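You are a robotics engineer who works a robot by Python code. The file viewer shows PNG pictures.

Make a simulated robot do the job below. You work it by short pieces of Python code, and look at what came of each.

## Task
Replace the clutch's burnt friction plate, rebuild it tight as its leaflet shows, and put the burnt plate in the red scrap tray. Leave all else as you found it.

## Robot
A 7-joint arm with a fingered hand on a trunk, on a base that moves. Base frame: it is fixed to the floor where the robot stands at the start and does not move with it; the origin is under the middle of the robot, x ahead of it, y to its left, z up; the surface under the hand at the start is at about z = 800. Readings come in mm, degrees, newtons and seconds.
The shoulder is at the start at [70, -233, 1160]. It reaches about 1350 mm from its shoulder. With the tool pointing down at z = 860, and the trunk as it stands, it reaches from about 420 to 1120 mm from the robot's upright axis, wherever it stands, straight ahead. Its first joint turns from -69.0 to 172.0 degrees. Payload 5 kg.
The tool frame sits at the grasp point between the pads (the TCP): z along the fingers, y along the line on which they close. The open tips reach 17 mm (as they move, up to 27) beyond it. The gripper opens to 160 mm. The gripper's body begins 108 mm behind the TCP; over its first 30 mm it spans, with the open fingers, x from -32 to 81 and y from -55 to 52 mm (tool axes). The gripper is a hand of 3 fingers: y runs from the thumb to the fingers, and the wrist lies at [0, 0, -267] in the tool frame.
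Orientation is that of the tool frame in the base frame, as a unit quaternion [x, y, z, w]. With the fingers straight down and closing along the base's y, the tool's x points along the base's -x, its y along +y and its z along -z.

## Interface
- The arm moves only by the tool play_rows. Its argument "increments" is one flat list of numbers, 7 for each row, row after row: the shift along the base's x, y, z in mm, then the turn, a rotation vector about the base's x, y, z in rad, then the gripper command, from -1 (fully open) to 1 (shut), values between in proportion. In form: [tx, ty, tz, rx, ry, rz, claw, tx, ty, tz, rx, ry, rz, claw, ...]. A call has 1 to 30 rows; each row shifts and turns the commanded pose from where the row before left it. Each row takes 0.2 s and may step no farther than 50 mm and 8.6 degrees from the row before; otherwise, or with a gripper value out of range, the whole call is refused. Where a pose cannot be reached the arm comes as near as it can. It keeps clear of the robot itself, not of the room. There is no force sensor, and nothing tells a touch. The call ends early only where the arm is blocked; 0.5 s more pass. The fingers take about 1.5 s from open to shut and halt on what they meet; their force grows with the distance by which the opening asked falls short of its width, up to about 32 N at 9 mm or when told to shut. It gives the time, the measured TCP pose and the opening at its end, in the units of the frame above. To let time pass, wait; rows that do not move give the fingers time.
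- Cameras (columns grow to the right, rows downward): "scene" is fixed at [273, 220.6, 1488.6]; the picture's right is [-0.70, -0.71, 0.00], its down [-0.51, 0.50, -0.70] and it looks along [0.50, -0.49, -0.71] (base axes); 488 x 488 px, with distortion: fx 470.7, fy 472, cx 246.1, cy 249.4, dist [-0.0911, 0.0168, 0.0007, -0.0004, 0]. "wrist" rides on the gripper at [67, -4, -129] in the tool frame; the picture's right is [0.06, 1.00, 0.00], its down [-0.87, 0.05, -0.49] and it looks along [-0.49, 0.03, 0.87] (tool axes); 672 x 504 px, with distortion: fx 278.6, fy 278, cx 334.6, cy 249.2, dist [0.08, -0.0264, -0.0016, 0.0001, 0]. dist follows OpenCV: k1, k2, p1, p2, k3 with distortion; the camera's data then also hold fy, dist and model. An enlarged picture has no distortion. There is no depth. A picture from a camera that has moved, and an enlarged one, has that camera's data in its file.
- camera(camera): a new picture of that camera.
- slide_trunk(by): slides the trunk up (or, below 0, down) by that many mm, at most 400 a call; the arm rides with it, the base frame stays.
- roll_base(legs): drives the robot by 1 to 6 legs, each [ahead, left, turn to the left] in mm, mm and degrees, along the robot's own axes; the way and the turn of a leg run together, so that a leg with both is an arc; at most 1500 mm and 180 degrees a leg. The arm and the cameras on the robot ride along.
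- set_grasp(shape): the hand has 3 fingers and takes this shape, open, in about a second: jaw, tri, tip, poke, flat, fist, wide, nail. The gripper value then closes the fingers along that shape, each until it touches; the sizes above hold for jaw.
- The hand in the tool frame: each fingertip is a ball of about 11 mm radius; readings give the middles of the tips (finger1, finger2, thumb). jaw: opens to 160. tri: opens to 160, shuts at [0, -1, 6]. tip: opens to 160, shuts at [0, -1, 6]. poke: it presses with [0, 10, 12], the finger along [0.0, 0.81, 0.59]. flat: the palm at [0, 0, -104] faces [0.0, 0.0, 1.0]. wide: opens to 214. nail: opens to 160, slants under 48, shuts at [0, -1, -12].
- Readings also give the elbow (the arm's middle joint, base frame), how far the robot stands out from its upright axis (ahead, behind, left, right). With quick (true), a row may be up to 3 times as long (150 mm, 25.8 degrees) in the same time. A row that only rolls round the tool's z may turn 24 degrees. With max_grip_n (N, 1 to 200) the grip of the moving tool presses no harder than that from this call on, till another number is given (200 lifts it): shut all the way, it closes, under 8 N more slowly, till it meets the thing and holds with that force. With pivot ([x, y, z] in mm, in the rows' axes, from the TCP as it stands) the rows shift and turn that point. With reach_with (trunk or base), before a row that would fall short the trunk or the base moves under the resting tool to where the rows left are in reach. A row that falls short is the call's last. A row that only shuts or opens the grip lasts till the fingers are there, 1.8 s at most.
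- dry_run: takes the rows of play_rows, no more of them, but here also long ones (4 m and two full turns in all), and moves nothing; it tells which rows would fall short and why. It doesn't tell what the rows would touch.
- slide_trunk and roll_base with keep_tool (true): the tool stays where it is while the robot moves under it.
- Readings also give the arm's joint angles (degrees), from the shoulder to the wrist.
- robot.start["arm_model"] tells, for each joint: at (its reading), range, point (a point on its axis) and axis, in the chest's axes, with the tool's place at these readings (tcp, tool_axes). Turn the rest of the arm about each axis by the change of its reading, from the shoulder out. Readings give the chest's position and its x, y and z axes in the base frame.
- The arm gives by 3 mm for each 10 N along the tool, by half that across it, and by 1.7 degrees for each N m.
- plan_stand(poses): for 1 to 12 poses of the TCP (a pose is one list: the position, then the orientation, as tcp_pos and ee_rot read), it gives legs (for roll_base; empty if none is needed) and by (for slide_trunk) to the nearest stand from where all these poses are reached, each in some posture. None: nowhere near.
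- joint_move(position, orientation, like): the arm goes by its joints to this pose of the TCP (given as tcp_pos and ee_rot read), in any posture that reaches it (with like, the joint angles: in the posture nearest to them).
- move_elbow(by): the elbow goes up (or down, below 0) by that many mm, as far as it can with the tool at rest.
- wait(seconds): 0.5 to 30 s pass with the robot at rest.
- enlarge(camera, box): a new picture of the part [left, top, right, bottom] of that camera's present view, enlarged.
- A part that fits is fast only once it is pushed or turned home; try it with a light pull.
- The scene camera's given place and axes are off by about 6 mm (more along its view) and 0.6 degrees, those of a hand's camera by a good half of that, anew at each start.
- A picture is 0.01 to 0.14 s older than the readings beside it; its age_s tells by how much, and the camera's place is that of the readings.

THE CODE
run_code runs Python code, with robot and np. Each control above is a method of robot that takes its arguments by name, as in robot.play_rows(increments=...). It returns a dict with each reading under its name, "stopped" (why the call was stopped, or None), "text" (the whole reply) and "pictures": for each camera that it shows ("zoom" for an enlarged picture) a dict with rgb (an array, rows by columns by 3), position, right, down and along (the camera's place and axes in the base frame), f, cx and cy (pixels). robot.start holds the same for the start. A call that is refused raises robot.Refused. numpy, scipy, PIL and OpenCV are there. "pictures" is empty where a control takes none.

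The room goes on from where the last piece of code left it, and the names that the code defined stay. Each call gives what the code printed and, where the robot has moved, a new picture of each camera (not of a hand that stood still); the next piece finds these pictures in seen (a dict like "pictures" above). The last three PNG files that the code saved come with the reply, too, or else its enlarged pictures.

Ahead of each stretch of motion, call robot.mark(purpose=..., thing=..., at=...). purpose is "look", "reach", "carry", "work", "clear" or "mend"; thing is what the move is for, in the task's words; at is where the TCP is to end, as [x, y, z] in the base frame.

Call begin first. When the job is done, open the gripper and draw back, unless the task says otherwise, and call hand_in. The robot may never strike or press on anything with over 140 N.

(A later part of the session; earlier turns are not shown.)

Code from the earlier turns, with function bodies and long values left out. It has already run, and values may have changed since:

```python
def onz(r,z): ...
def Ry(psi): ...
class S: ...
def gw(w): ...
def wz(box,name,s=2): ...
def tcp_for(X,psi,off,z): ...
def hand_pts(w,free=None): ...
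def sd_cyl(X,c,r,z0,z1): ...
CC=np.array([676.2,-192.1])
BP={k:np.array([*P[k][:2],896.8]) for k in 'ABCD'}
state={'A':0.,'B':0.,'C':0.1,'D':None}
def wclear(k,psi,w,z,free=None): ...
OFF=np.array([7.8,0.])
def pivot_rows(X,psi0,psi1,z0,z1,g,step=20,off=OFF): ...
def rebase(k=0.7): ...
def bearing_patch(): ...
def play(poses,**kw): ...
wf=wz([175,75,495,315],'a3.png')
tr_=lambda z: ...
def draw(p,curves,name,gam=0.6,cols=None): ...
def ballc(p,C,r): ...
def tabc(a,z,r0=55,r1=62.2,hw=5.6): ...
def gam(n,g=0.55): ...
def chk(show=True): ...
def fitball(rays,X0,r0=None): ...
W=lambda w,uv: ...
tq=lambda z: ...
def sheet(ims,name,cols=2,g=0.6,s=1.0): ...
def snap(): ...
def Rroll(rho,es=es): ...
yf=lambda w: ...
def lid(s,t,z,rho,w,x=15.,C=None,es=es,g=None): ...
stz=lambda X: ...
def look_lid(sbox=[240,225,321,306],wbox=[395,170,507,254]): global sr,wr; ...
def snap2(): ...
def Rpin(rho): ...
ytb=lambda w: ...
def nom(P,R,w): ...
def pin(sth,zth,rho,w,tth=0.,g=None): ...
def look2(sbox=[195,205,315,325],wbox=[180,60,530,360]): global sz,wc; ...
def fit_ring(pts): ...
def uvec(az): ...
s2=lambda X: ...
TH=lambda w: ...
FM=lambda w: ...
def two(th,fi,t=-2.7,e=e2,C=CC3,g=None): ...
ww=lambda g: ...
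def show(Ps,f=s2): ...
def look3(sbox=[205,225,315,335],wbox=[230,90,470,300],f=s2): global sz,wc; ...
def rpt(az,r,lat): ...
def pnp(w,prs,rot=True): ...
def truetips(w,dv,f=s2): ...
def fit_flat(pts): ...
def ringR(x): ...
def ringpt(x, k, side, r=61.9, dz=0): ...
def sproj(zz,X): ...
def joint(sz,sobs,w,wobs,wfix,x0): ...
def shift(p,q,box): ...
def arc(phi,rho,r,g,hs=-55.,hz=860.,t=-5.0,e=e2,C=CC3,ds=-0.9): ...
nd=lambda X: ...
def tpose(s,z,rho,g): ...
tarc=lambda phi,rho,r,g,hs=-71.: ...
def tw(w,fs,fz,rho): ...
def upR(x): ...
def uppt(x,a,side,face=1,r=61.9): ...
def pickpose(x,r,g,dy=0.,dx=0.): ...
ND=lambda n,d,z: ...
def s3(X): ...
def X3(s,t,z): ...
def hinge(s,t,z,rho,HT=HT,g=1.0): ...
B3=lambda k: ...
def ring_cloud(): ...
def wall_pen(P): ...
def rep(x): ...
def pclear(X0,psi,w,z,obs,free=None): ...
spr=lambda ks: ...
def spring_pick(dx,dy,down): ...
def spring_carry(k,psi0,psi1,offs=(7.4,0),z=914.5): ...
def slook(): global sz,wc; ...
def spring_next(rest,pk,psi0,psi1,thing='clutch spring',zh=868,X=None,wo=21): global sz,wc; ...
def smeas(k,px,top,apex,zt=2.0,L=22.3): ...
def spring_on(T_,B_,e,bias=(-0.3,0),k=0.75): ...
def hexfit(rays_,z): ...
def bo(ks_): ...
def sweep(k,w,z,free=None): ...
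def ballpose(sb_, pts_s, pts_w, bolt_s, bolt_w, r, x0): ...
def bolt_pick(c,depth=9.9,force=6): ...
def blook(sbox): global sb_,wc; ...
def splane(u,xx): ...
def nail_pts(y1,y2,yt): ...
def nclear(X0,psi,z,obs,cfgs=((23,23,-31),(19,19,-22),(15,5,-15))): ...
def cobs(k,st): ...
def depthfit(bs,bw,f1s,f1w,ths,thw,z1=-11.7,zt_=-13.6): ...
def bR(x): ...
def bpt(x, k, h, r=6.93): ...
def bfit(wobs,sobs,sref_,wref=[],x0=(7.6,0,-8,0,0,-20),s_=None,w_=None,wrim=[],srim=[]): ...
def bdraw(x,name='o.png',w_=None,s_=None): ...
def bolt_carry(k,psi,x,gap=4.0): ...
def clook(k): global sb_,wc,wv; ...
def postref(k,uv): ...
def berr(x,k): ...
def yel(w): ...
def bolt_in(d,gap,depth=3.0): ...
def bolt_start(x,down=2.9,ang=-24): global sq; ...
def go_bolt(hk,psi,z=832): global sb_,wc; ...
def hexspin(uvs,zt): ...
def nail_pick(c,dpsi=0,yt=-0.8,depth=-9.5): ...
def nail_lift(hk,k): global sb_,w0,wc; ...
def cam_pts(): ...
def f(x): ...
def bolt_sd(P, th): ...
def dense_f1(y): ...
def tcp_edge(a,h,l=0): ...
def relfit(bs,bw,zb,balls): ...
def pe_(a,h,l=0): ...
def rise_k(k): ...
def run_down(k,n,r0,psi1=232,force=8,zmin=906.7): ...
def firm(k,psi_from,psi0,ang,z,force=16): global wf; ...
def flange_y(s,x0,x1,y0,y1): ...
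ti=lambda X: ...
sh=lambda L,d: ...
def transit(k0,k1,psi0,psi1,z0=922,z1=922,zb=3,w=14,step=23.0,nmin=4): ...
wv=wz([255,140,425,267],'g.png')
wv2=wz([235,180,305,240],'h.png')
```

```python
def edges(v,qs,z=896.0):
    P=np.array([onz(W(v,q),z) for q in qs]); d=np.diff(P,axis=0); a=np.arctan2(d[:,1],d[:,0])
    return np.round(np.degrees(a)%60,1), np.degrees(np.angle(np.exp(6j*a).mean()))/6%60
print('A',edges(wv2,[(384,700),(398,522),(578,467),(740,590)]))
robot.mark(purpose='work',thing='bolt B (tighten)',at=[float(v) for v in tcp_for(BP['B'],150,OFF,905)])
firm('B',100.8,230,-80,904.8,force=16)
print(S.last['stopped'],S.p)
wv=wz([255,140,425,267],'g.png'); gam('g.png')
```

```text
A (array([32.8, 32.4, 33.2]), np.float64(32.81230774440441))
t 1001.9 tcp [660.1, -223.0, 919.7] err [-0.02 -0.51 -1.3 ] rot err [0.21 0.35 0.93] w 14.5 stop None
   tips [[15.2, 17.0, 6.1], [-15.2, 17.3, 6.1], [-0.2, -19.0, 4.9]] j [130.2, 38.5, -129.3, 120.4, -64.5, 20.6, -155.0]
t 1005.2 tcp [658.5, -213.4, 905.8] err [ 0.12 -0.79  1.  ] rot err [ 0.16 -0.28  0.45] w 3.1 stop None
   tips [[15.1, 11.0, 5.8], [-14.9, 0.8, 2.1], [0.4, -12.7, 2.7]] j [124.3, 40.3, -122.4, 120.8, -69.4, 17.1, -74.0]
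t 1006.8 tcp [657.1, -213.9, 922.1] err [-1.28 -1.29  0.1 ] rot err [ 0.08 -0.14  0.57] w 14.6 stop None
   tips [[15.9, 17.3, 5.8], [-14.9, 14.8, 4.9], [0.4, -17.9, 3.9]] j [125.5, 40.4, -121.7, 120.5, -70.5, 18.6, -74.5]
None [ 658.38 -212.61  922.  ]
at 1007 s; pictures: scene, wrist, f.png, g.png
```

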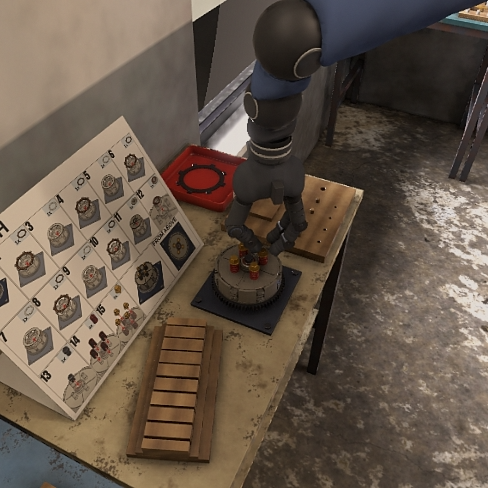

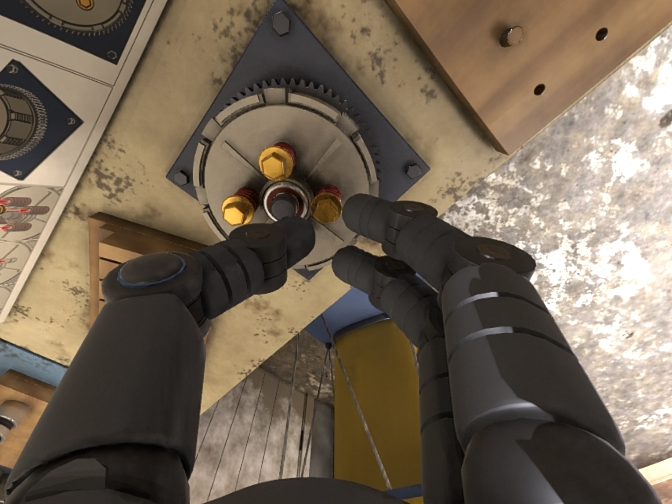

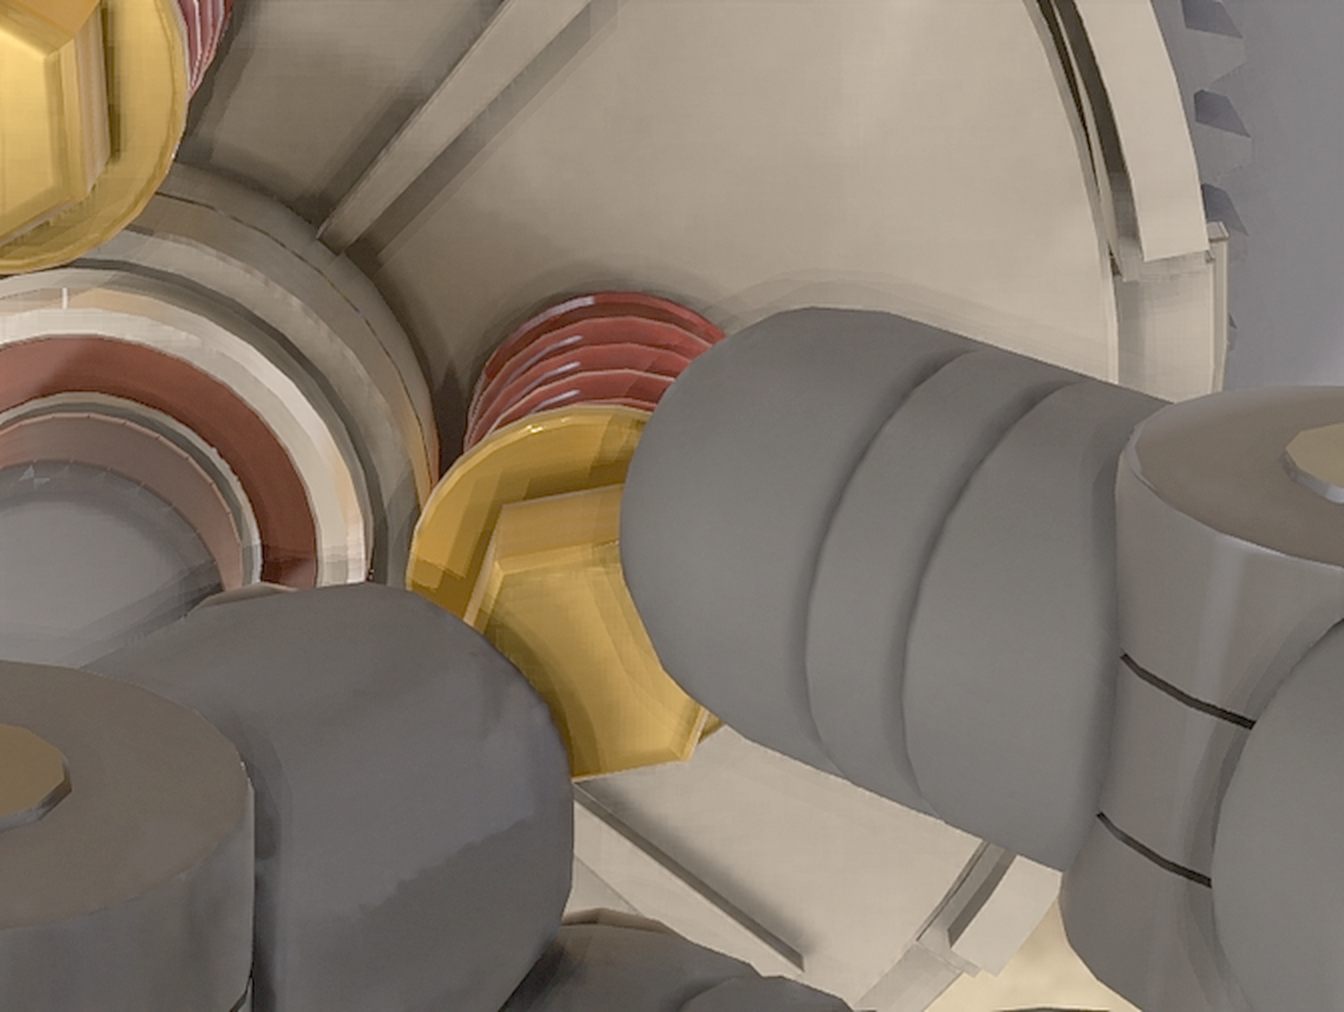

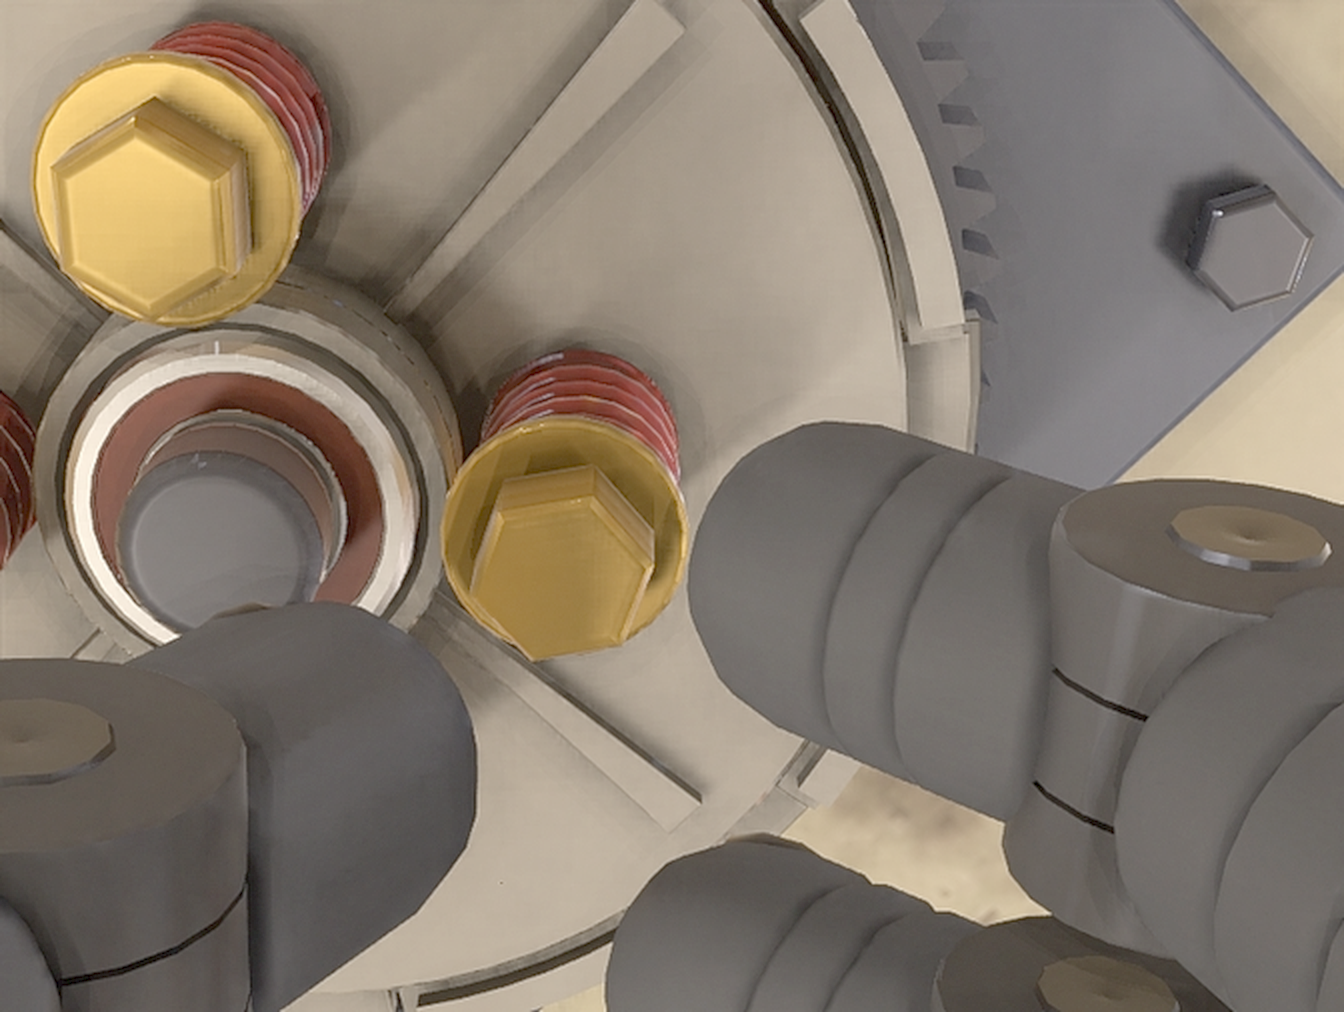

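```python
print('B',hexfit([W(wv,q) for q in [(499,512),(593,500),(651,568),(622,646),(533,660),(470,593)]],896.4))
print('A',hexfit([W(wv,q) for q in [(137,115),(221,174),(227,268),(153,318),(66,262),(53,170)]],896.4))
print('B held',edges(wf,[(470,625),(497,565),(620,542)]),edges(wf,[(574,778),(690,760),(707,712)]))
wv2=wz([205,175,285,235],'h.png'); gam('h.png')
```

```text
B (array([ 664.98, -216.93,  896.4 ]), np.float64(13.402034891644957), np.float64(6.760775374981706))
A (array([ 700.71, -203.41,  896.4 ]), np.float64(32.453378968697876), np.float64(6.488051102323786))
B held (array([ 9.7, 15.2]), np.float64(12.449639071724922)) (array([13.7, 16.3]), np.float64(14.964031190889772))
at 1007 s; pictures: h.png
```

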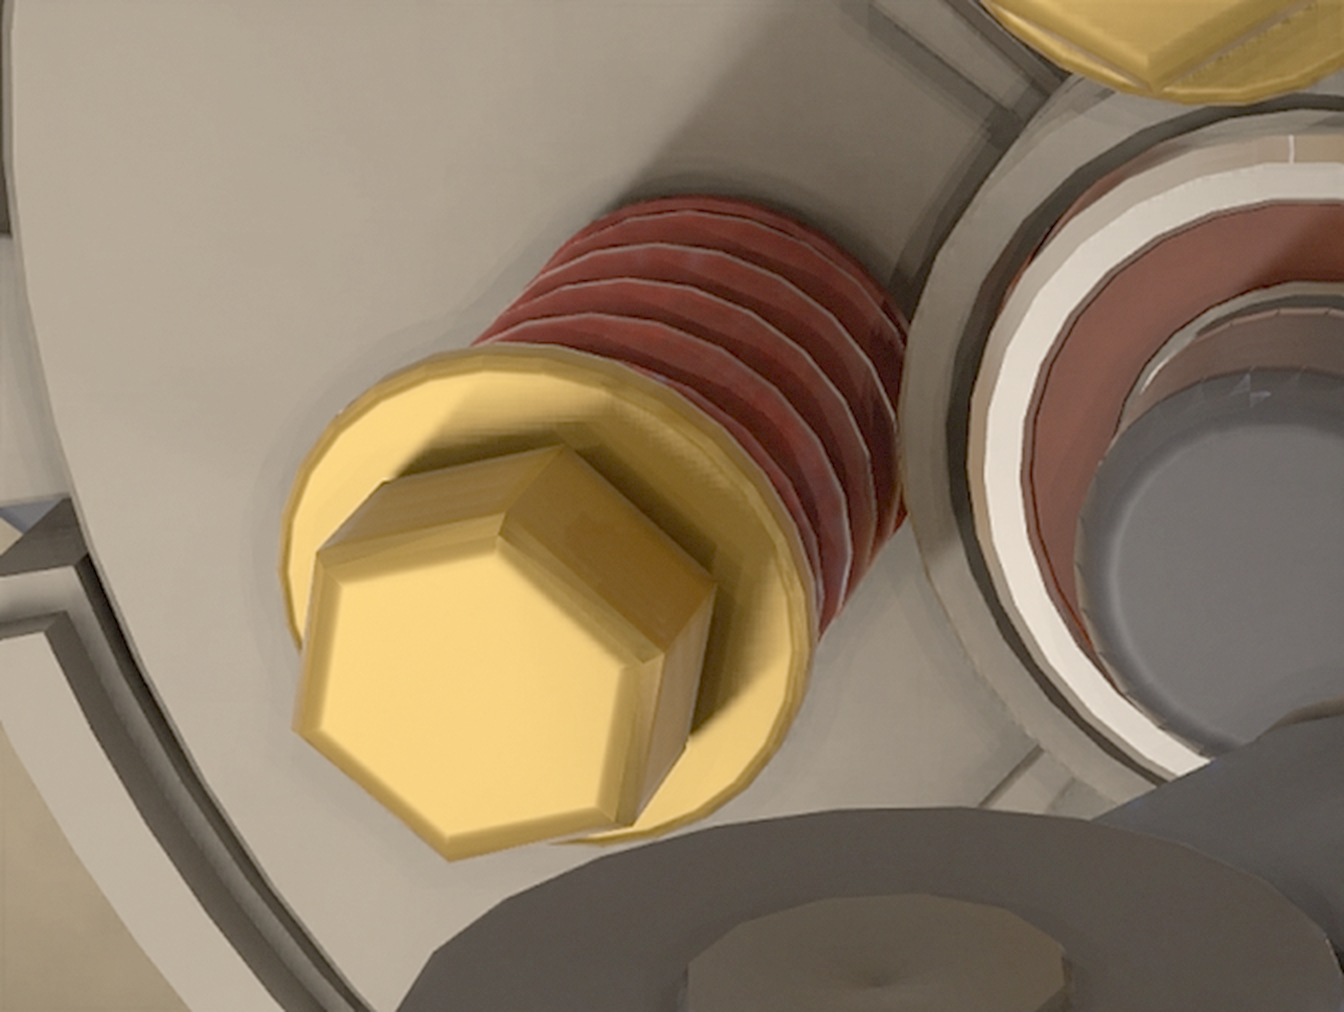

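```python
print('C',hexfit([W(wv2,q) for q in [(318,550),(503,515),(660,660),(635,825),(450,860),(293,732)]],896.4))
robot.mark(purpose='work',thing='bolt B (tighten)',at=[float(v) for v in tcp_for(BP['B'],174,OFF,904.5)])
firm('B',150,224,-50,904.5,force=16)
print(S.last['stopped'],S.p)
wv=wz([255,140,425,267],'g.png'); gam('g.png')
```

```text
C (array([ 686.9 , -167.88,  896.4 ]), np.float64(15.795200233409878), np.float64(6.8159433045778846))
t 1008.2 tcp [658.9, -223.2, 920.9] err [-0.62 -1.27 -0.1 ] rot err [0.13 0.3  0.77] w 14.5 stop None
   tips [[15.9, 17.3, 5.8], [-15.3, 17.2, 5.7], [0.0, -18.7, 5.0]] j [128.8, 39.4, -127.0, 120.4, -66.5, 20.0, -149.1]
t 1010.9 tcp [657.2, -214.8, 908.5] err [-0.17  0.9   4.  ] rot err [-0.11  0.12  0.38] w 0.9 stop None
   tips [[15.7, 10.8, 5.7], [-14.8, 5.8, 4.1], [0.0, -7.8, 3.0]] j [125.4, 39.9, -123.7, 120.7, -68.6, 17.9, -98.0]
t 1012.4 tcp [656.4, -216.2, 922.3] err [-0.97 -0.5   0.3 ] rot err [0.01 0.23 0.61] w 13.5 stop None
   tips [[15.5, 18.4, 6.1], [-14.8, 17.6, 6.5], [0.5, -18.2, 5.4]] j [126.3, 40.1, -123.0, 120.6, -69.5, 19.1, -98.4]
None [ 657.37 -215.7   922.  ]
at 1012 s; pictures: scene, wrist, f.png, g.png
```

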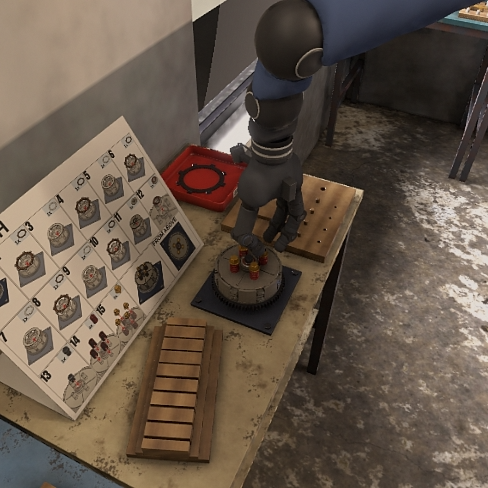

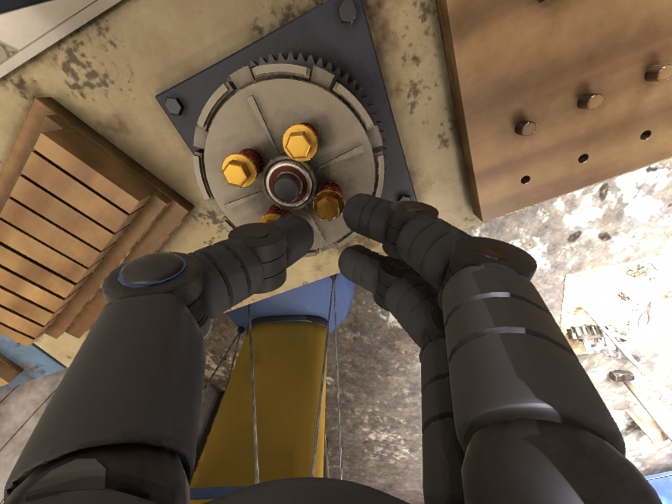

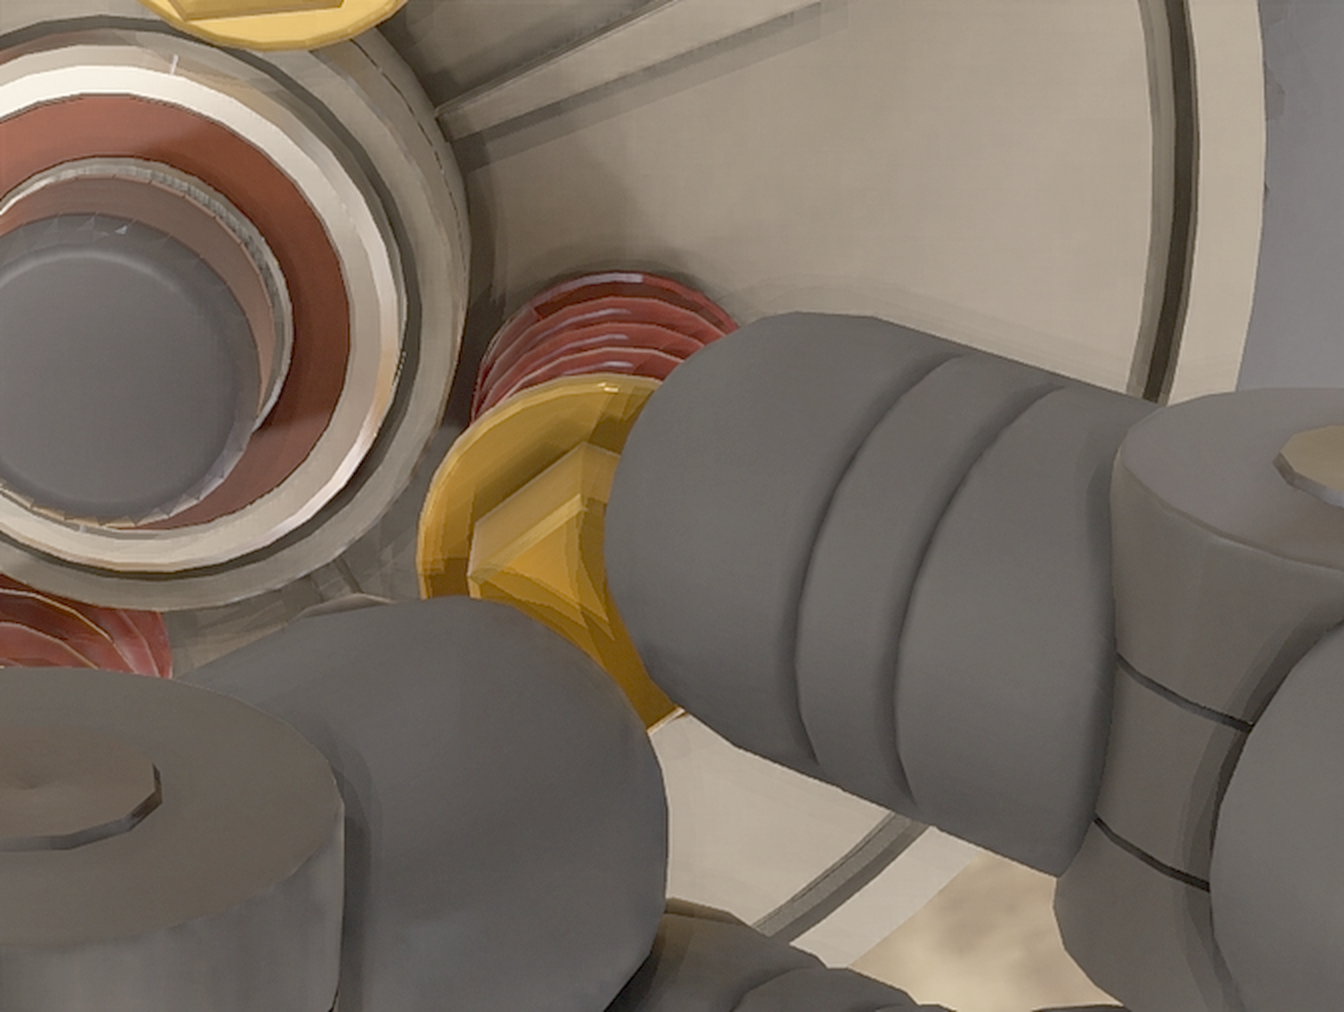

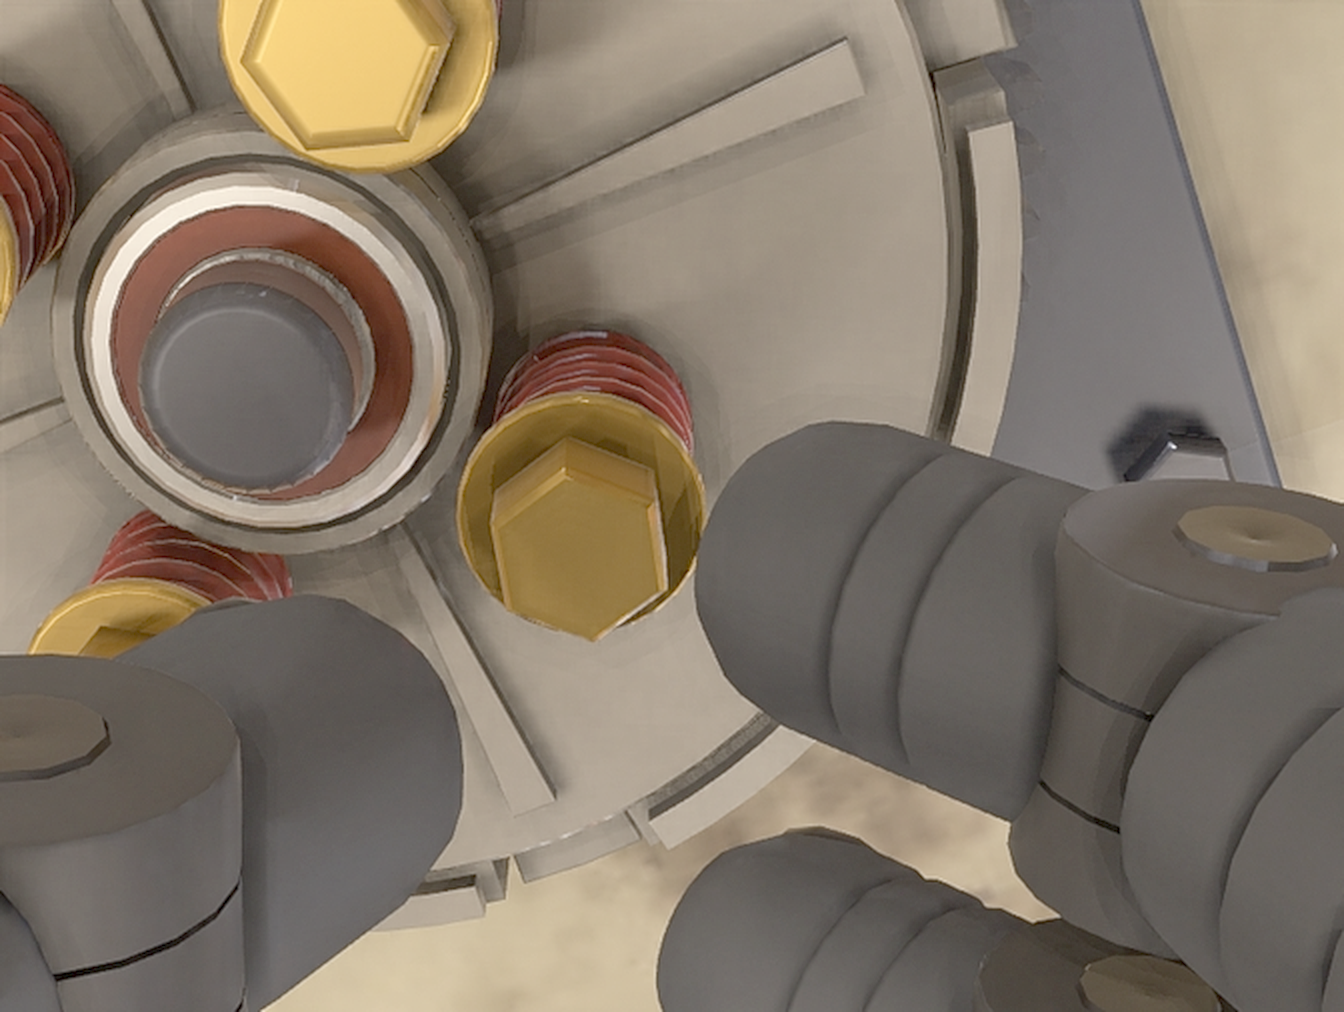

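```python
print('B',hexfit([W(wv,q) for q in [(568,472),(657,502),(668,590),(596,641),(508,608),(493,522)]],896.4))
print('B held',edges(wf,[(470,575),(581,494)]))
print('A',edges(wv,[(240,62),(302,148),(405,138),(447,45)]))
```

```text
B (array([ 665.6 , -216.88,  896.4 ]), np.float64(5.514123188348986), np.float64(6.817097267836963))
B held (array([5.2]), np.float64(5.1758438705726855))
A (array([31.7, 33.3, 30.7]), np.float64(31.910767572201177))
at 1012 s; pictures: none, as the robot has not moved
```

```python
def wclear2(k,psi,w,z,free=None):
    R=Ry(psi);p=tcp_for(BP[k],psi,OFF,z);out={}
    for nm,(pts,nail) in hand_pts(w,free).items():
        for kk,X in ((nm,pts),(nm+'n',nail)):
            X=R.apply(X)+p;d={'push':sd_cyl(X,CC,7.9,879,888).min(),'brg':sd_cyl(X,CC,17.5,866,880).min()}
            for j,b in BP.items():
                if j==k: d['own']=sd_cyl(X,b,9.5,887,888.8).min(); continue
                d[j]=min(sd_cyl(X,b,6.8,889,896.8).min(),sd_cyl(X,b,9.5,887,888.8).min())
            j=min(d,key=d.get)
            if d[j]<1: out[kk]=(j,round(float(d[j]),1))
    return out
for z in (902.5,):
    for psi in range(80,211,10):
        print(z,psi, wclear2('D',psi,6,z,free=2), '|', wclear2('D',psi,14,z))
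```

```text
902.5 80 {'f1': ('own', 0.2), 'th': ('own', 0.2), 'thn': ('push', -0.4)} | {'th': ('C', -0.2), 'thn': ('C', -1.8)}
902.5 90 {'f1': ('own', 0.2), 'th': ('own', 0.2), 'thn': ('C', 0.5)} | {'th': ('C', -1.2), 'thn': ('C', -2.6)}
902.5 100 {'f1': ('own', 0.2), 'th': ('own', 0.2)} | {'th': ('C', -0.5), 'thn': ('C', -1.3)}
902.5 110 {'f1': ('own', 0.2), 'th': ('own', 0.2)} | {'th': ('C', 0.5), 'thn': ('C', -0.7)}
902.5 120 {'f1': ('own', 0.2), 'th': ('own', 0.2)} | {}
902.5 130 {'f1': ('own', 0.2), 'th': ('own', 0.2)} | {}
902.5 140 {'f1': ('own', 0.2), 'th': ('own', 0.2)} | {}
902.5 150 {'f1': ('own', 0.2), 'th': ('own', 0.2)} | {}
902.5 160 {'f1': ('own', 0.2), 'th': ('own', 0.2)} | {}
902.5 170 {'f1': ('own', 0.2), 'th': ('own', 0.2)} | {'f1': ('B', 0.2), 'f1n': ('B', 0.4)}
902.5 180 {'f1': ('own', 0.2), 'th': ('own', 0.2)} | {'f1': ('B', -1.2), 'f1n': ('B', 0.4)}
902.5 190 {'f1': ('own', 0.2), 'th': ('own', 0.2)} | {'f1': ('B', -1.0)}
902.5 200 {'f1': ('own', 0.2), 'f1n': ('push', -2.0), 'th': ('own', 0.2)} | {'f1': ('B', -0.4), 'f1n': ('push', -1.4)}
902.5 210 {'f1': ('push', -0.2), 'f1n': ('push', -2.1), 'th': ('own', 0.2)} | {'f1': ('push', -0.7), 'f1n': ('push', -3.5)}
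at 1012 s; pictures: none, as the robot has not moved
```

```python
robot.mark(purpose='reach',thing='bolt D',at=[float(v) for v in tcp_for(BP['D'],168.2,OFF,921)])
play(transit('B','D',174,168.2,922,921,zb=1.5,nmin=4),quick=True)
wv=wz([255,140,425,267],'g.png'); gam('g.png')
```

```text
t 1013.7 tcp [643.3, -179.9, 921.3] err [-0.65 -0.26  0.3 ] rot err [-0.23  0.02  1.02] w 13.5 stop None
   tips [[15.5, 18.4, 6.1], [-14.8, 17.6, 6.5], [0.5, -18.2, 5.4]] j [125.7, 37.2, -121.2, 122.3, -68.7, 19.0, -88.1]
at 1014 s; pictures: scene, wrist, g.png
```

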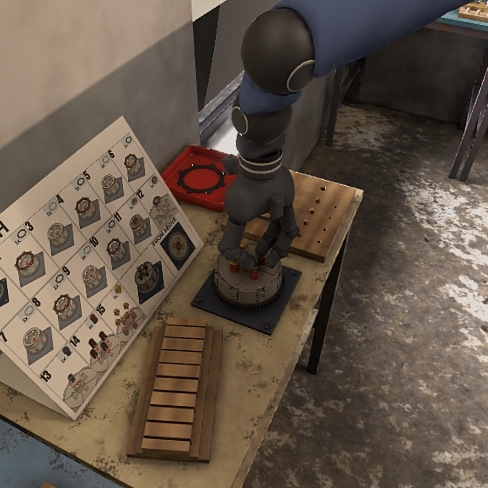

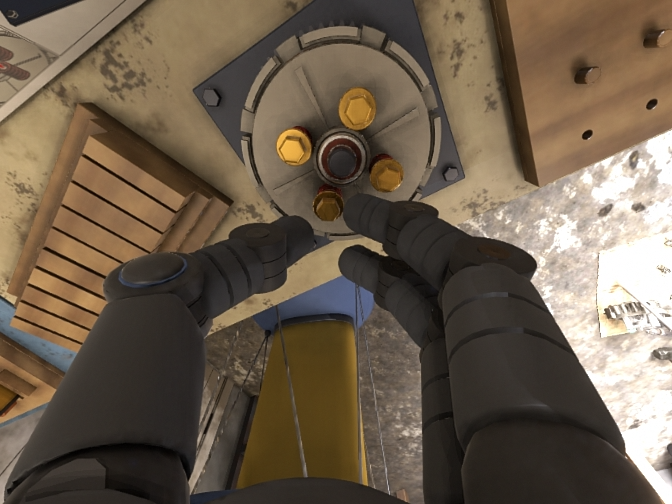

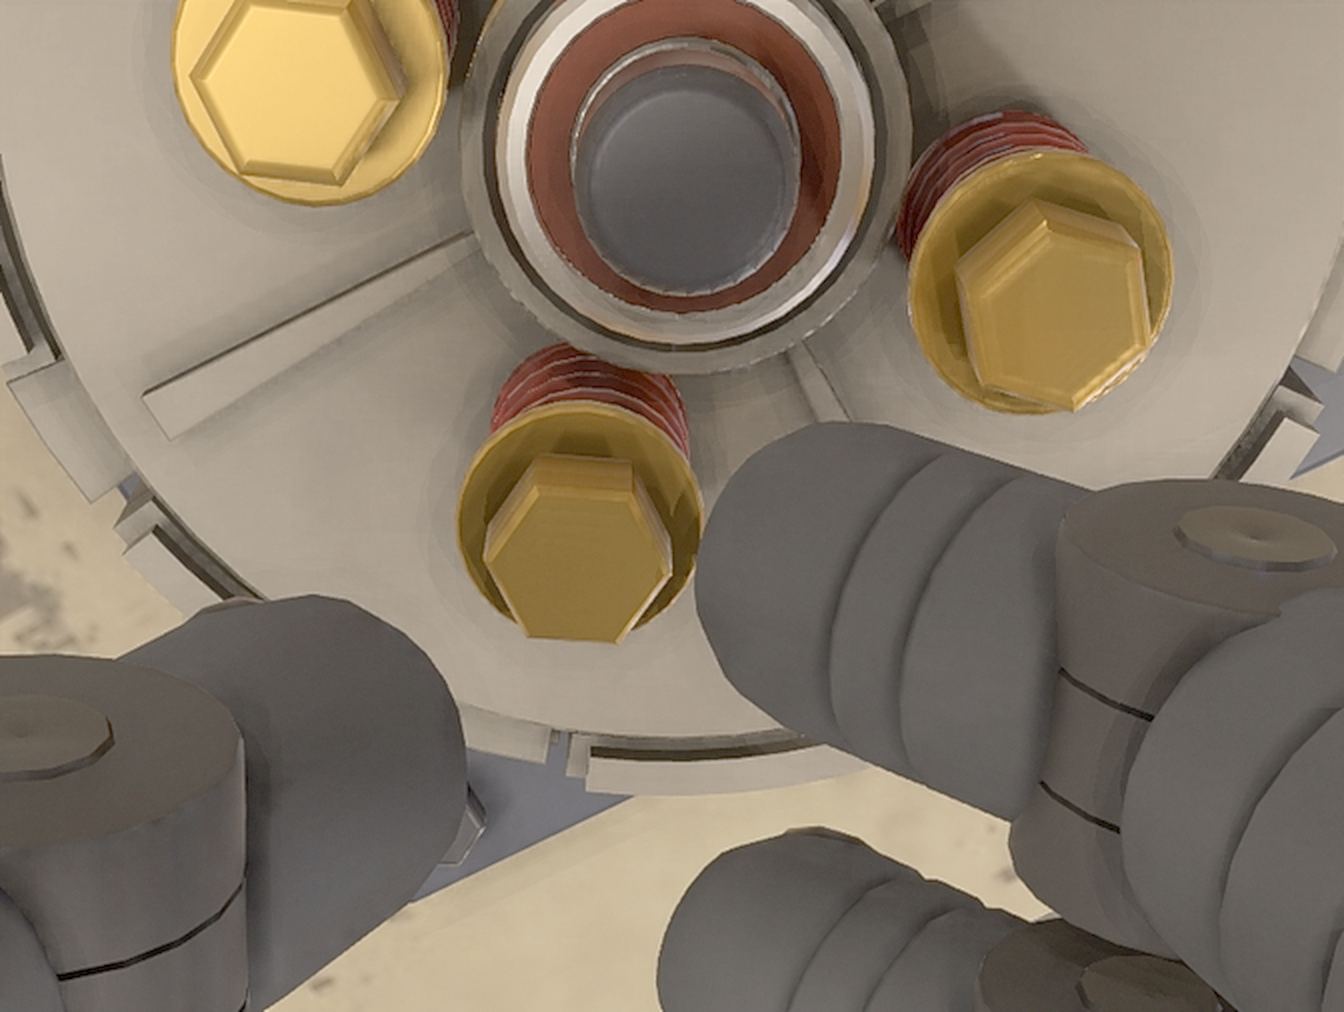

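```python
print('D',hexfit([W(wv,q) for q in [(535,487),(632,491),(671,571),(619,643),(527,637),(484,557)]],896.4))
def firm2(k,psi0,ang,z,force=20,wo=13,zs=921):
    rebase(); X=BP[k]; Ra=Ry(psi0); g=gw(wo); z0=S.p[2]
    rows=[(tcp_for(X,psi0,OFF,z0+(z-z0)*f),Ra,g) for f in (0.25,0.7,0.95,1)]+[(tcp_for(X,psi0,OFF,z),Ra,1.0)]
    rows+=pivot_rows(X,psi0,psi0+ang,z,z,1.0,step=12); R1=Ry(psi0+ang); pe1=tcp_for(X,psi0+ang,OFF,z)
    play(rows,quick=True,max_grip_n=force)
    global wf; wf=wz([275,165,395,255],'f.png'); gam('f.png')
    play([(pe1+[0,0,dz],R1,g) for dz in (1.5,10,zs-z)],quick=True)
robot.mark(purpose='work',thing='bolt D (tighten)',at=[float(v) for v in tcp_for(BP['D'],105,OFF,902.7)])
firm2('D',168.2,-63,902.7,force=20)
print(S.last['stopped'])
wv=wz([255,140,425,267],'g.png'); gam('g.png')
```

```text
D (array([ 652.43, -181.37,  896.4 ]), np.float64(18.14461990310318), np.float64(6.841739505446221))
t 1016.6 tcp [648.9, -171.5, 904.2] err [-0.64  2.2   1.5 ] rot err [ 0.18 -0.14  0.9 ] w 1.9 stop None
   tips [[15.1, 13.4, 6.2], [-14.5, 0.8, 2.1], [-0.3, -11.5, 4.1]] j [121.2, 37.8, -117.6, 121.5, -70.9, 16.5, -25.3]
t 1017.6 tcp [647.5, -173.7, 922.0] err [-2.04  0.    1.  ] rot err [ 0.09 -0.07  1.06] w 13.6 stop None
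   tips [[14.9, 17.4, 5.9], [-14.9, 13.4, 5.2], [-0.5, -16.5, 4.4]] j [123.1, 37.7, -117.6, 121.4, -71.3, 18.4, -25.6]
None
at 1018 s; pictures: scene, wrist, f.png, g.png
```

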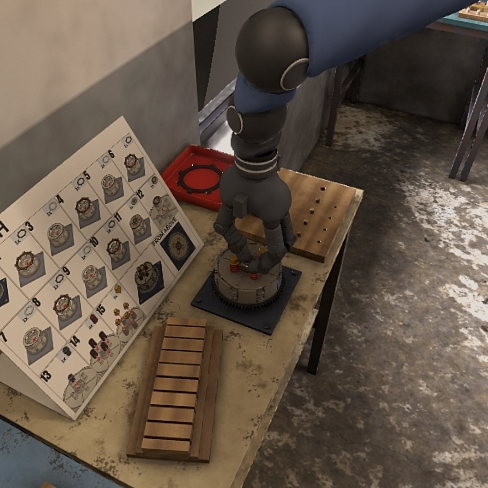

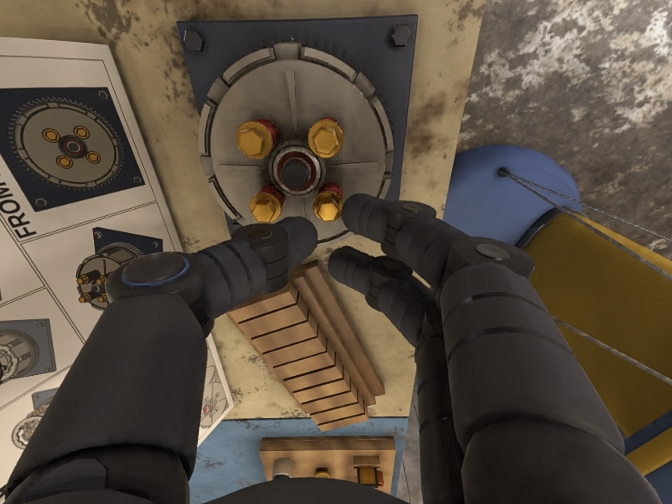

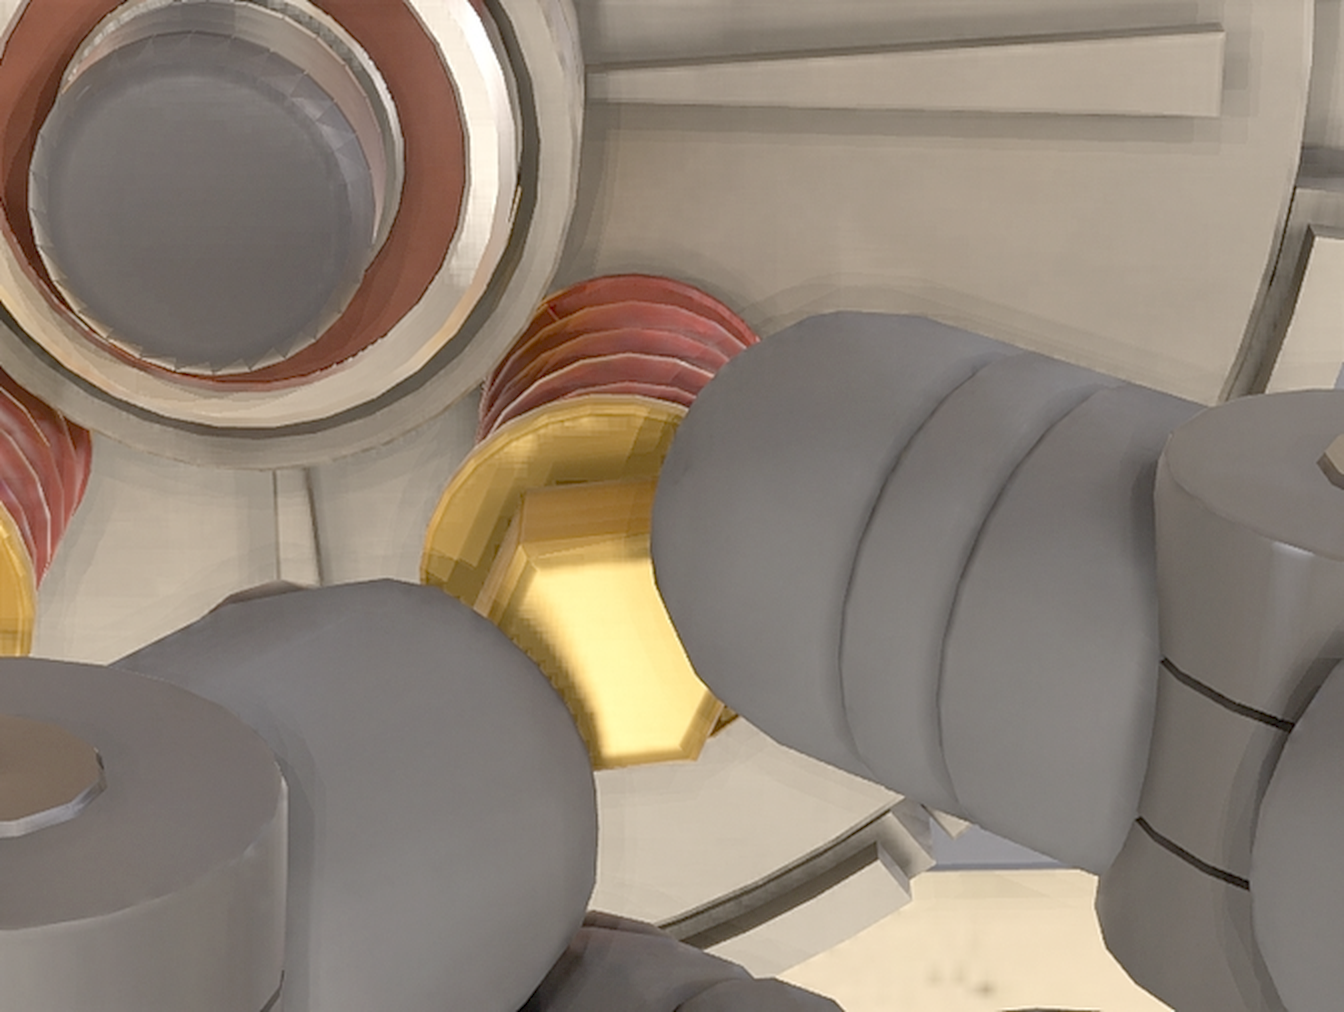

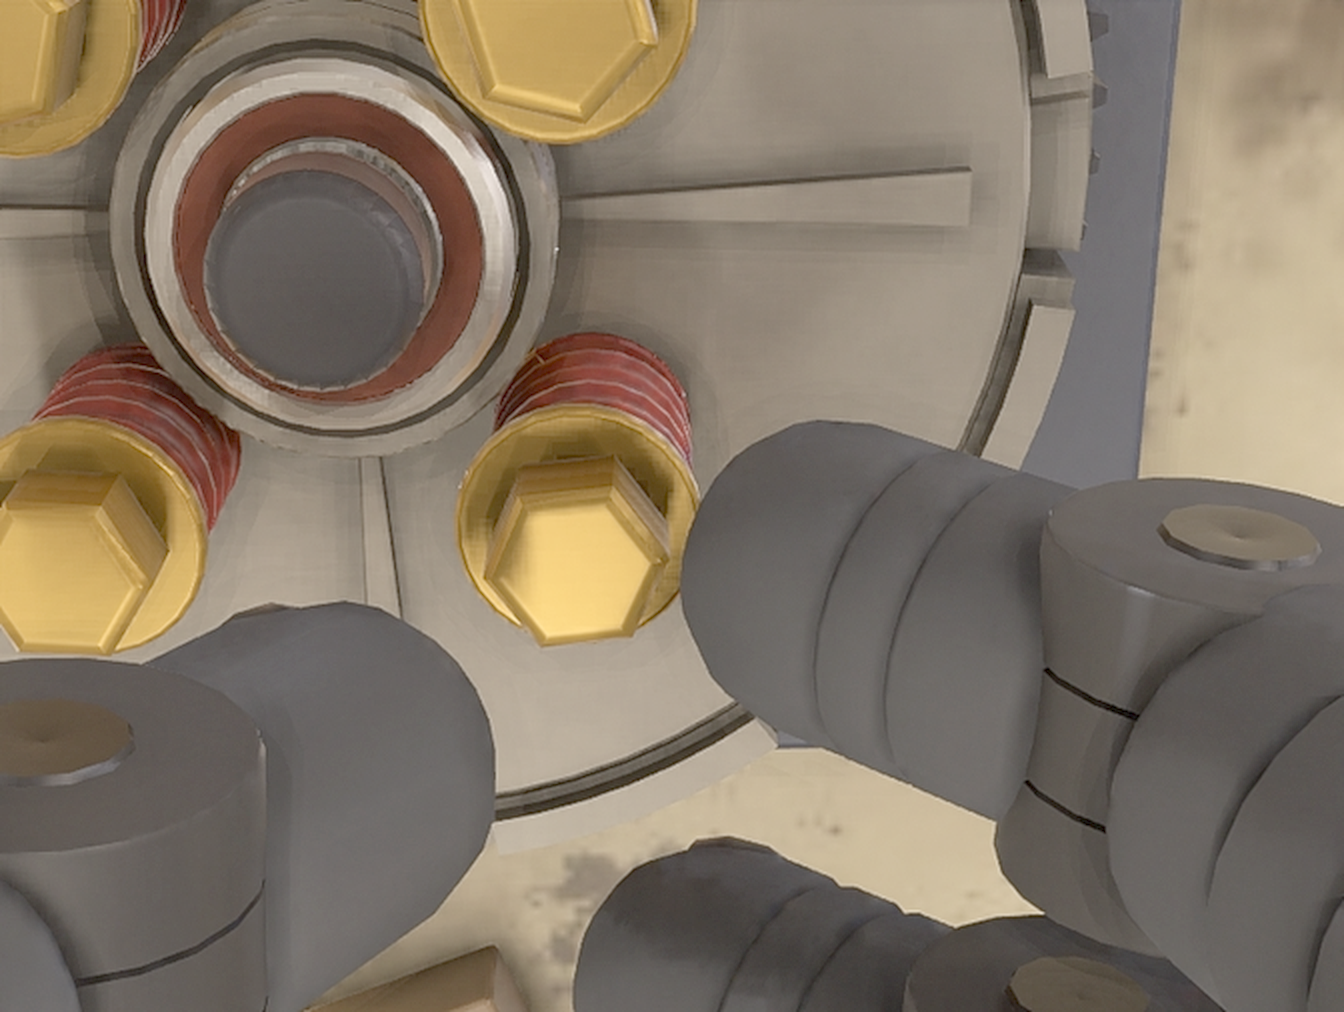

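```python
print('D',hexfit([W(wv,q) for q in [(517,495),(611,487),(668,557),(634,636),(541,646),(484,575)]],896.4))
robot.mark(purpose='work',thing='bolt D (tighten)',at=[float(v) for v in tcp_for(BP['D'],112,OFF,902.5)])
play(pivot_rows(BP['D'],105.2,168,921,920,gw(13),step=23.5),quick=True)
firm2('D',168,-54,902.3,force=22)
print(S.last['stopped'])
wv=wz([255,140,425,267],'g.png'); gam('g.png')
```

```text
D (array([ 651.64, -180.66,  896.4 ]), np.float64(26.24498545932455), np.float64(6.826049870598131))
t 1018.9 tcp [643.4, -180.1, 920.1] err [-0.56 -0.49  0.1 ] rot err [-0.   -0.    0.75] w 12.3 stop None
   tips [[14.9, 17.4, 5.9], [-14.6, 17.1, 5.8], [0.0, -17.8, 5.5]] j [125.8, 37.3, -121.4, 122.4, -68.4, 18.9, -87.7]
t 1021.6 tcp [646.5, -170.1, 904.6] err [-1.92  4.01  2.3 ] rot err [0.06 0.1  0.65] w 0.1 stop None
   tips [[15.1, 12.3, 6.2], [-15.1, 1.9, 1.5], [0.2, -9.0, 3.4]] j [121.8, 37.3, -118.4, 121.6, -70.3, 16.9, -33.5]
t 1022.6 tcp [647.9, -173.2, 920.1] err [-0.52  0.91 -0.9 ] rot err [ 0.1  -0.06  0.59] w 13.3 stop None
   tips [[15.6, 17.1, 6.7], [-15.5, 13.6, 4.7], [-0.3, -17.1, 4.5]] j [122.9, 37.7, -117.7, 121.5, -71.2, 18.2, -33.8]
None
at 1023 s; pictures: scene, wrist, f.png, g.png
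```

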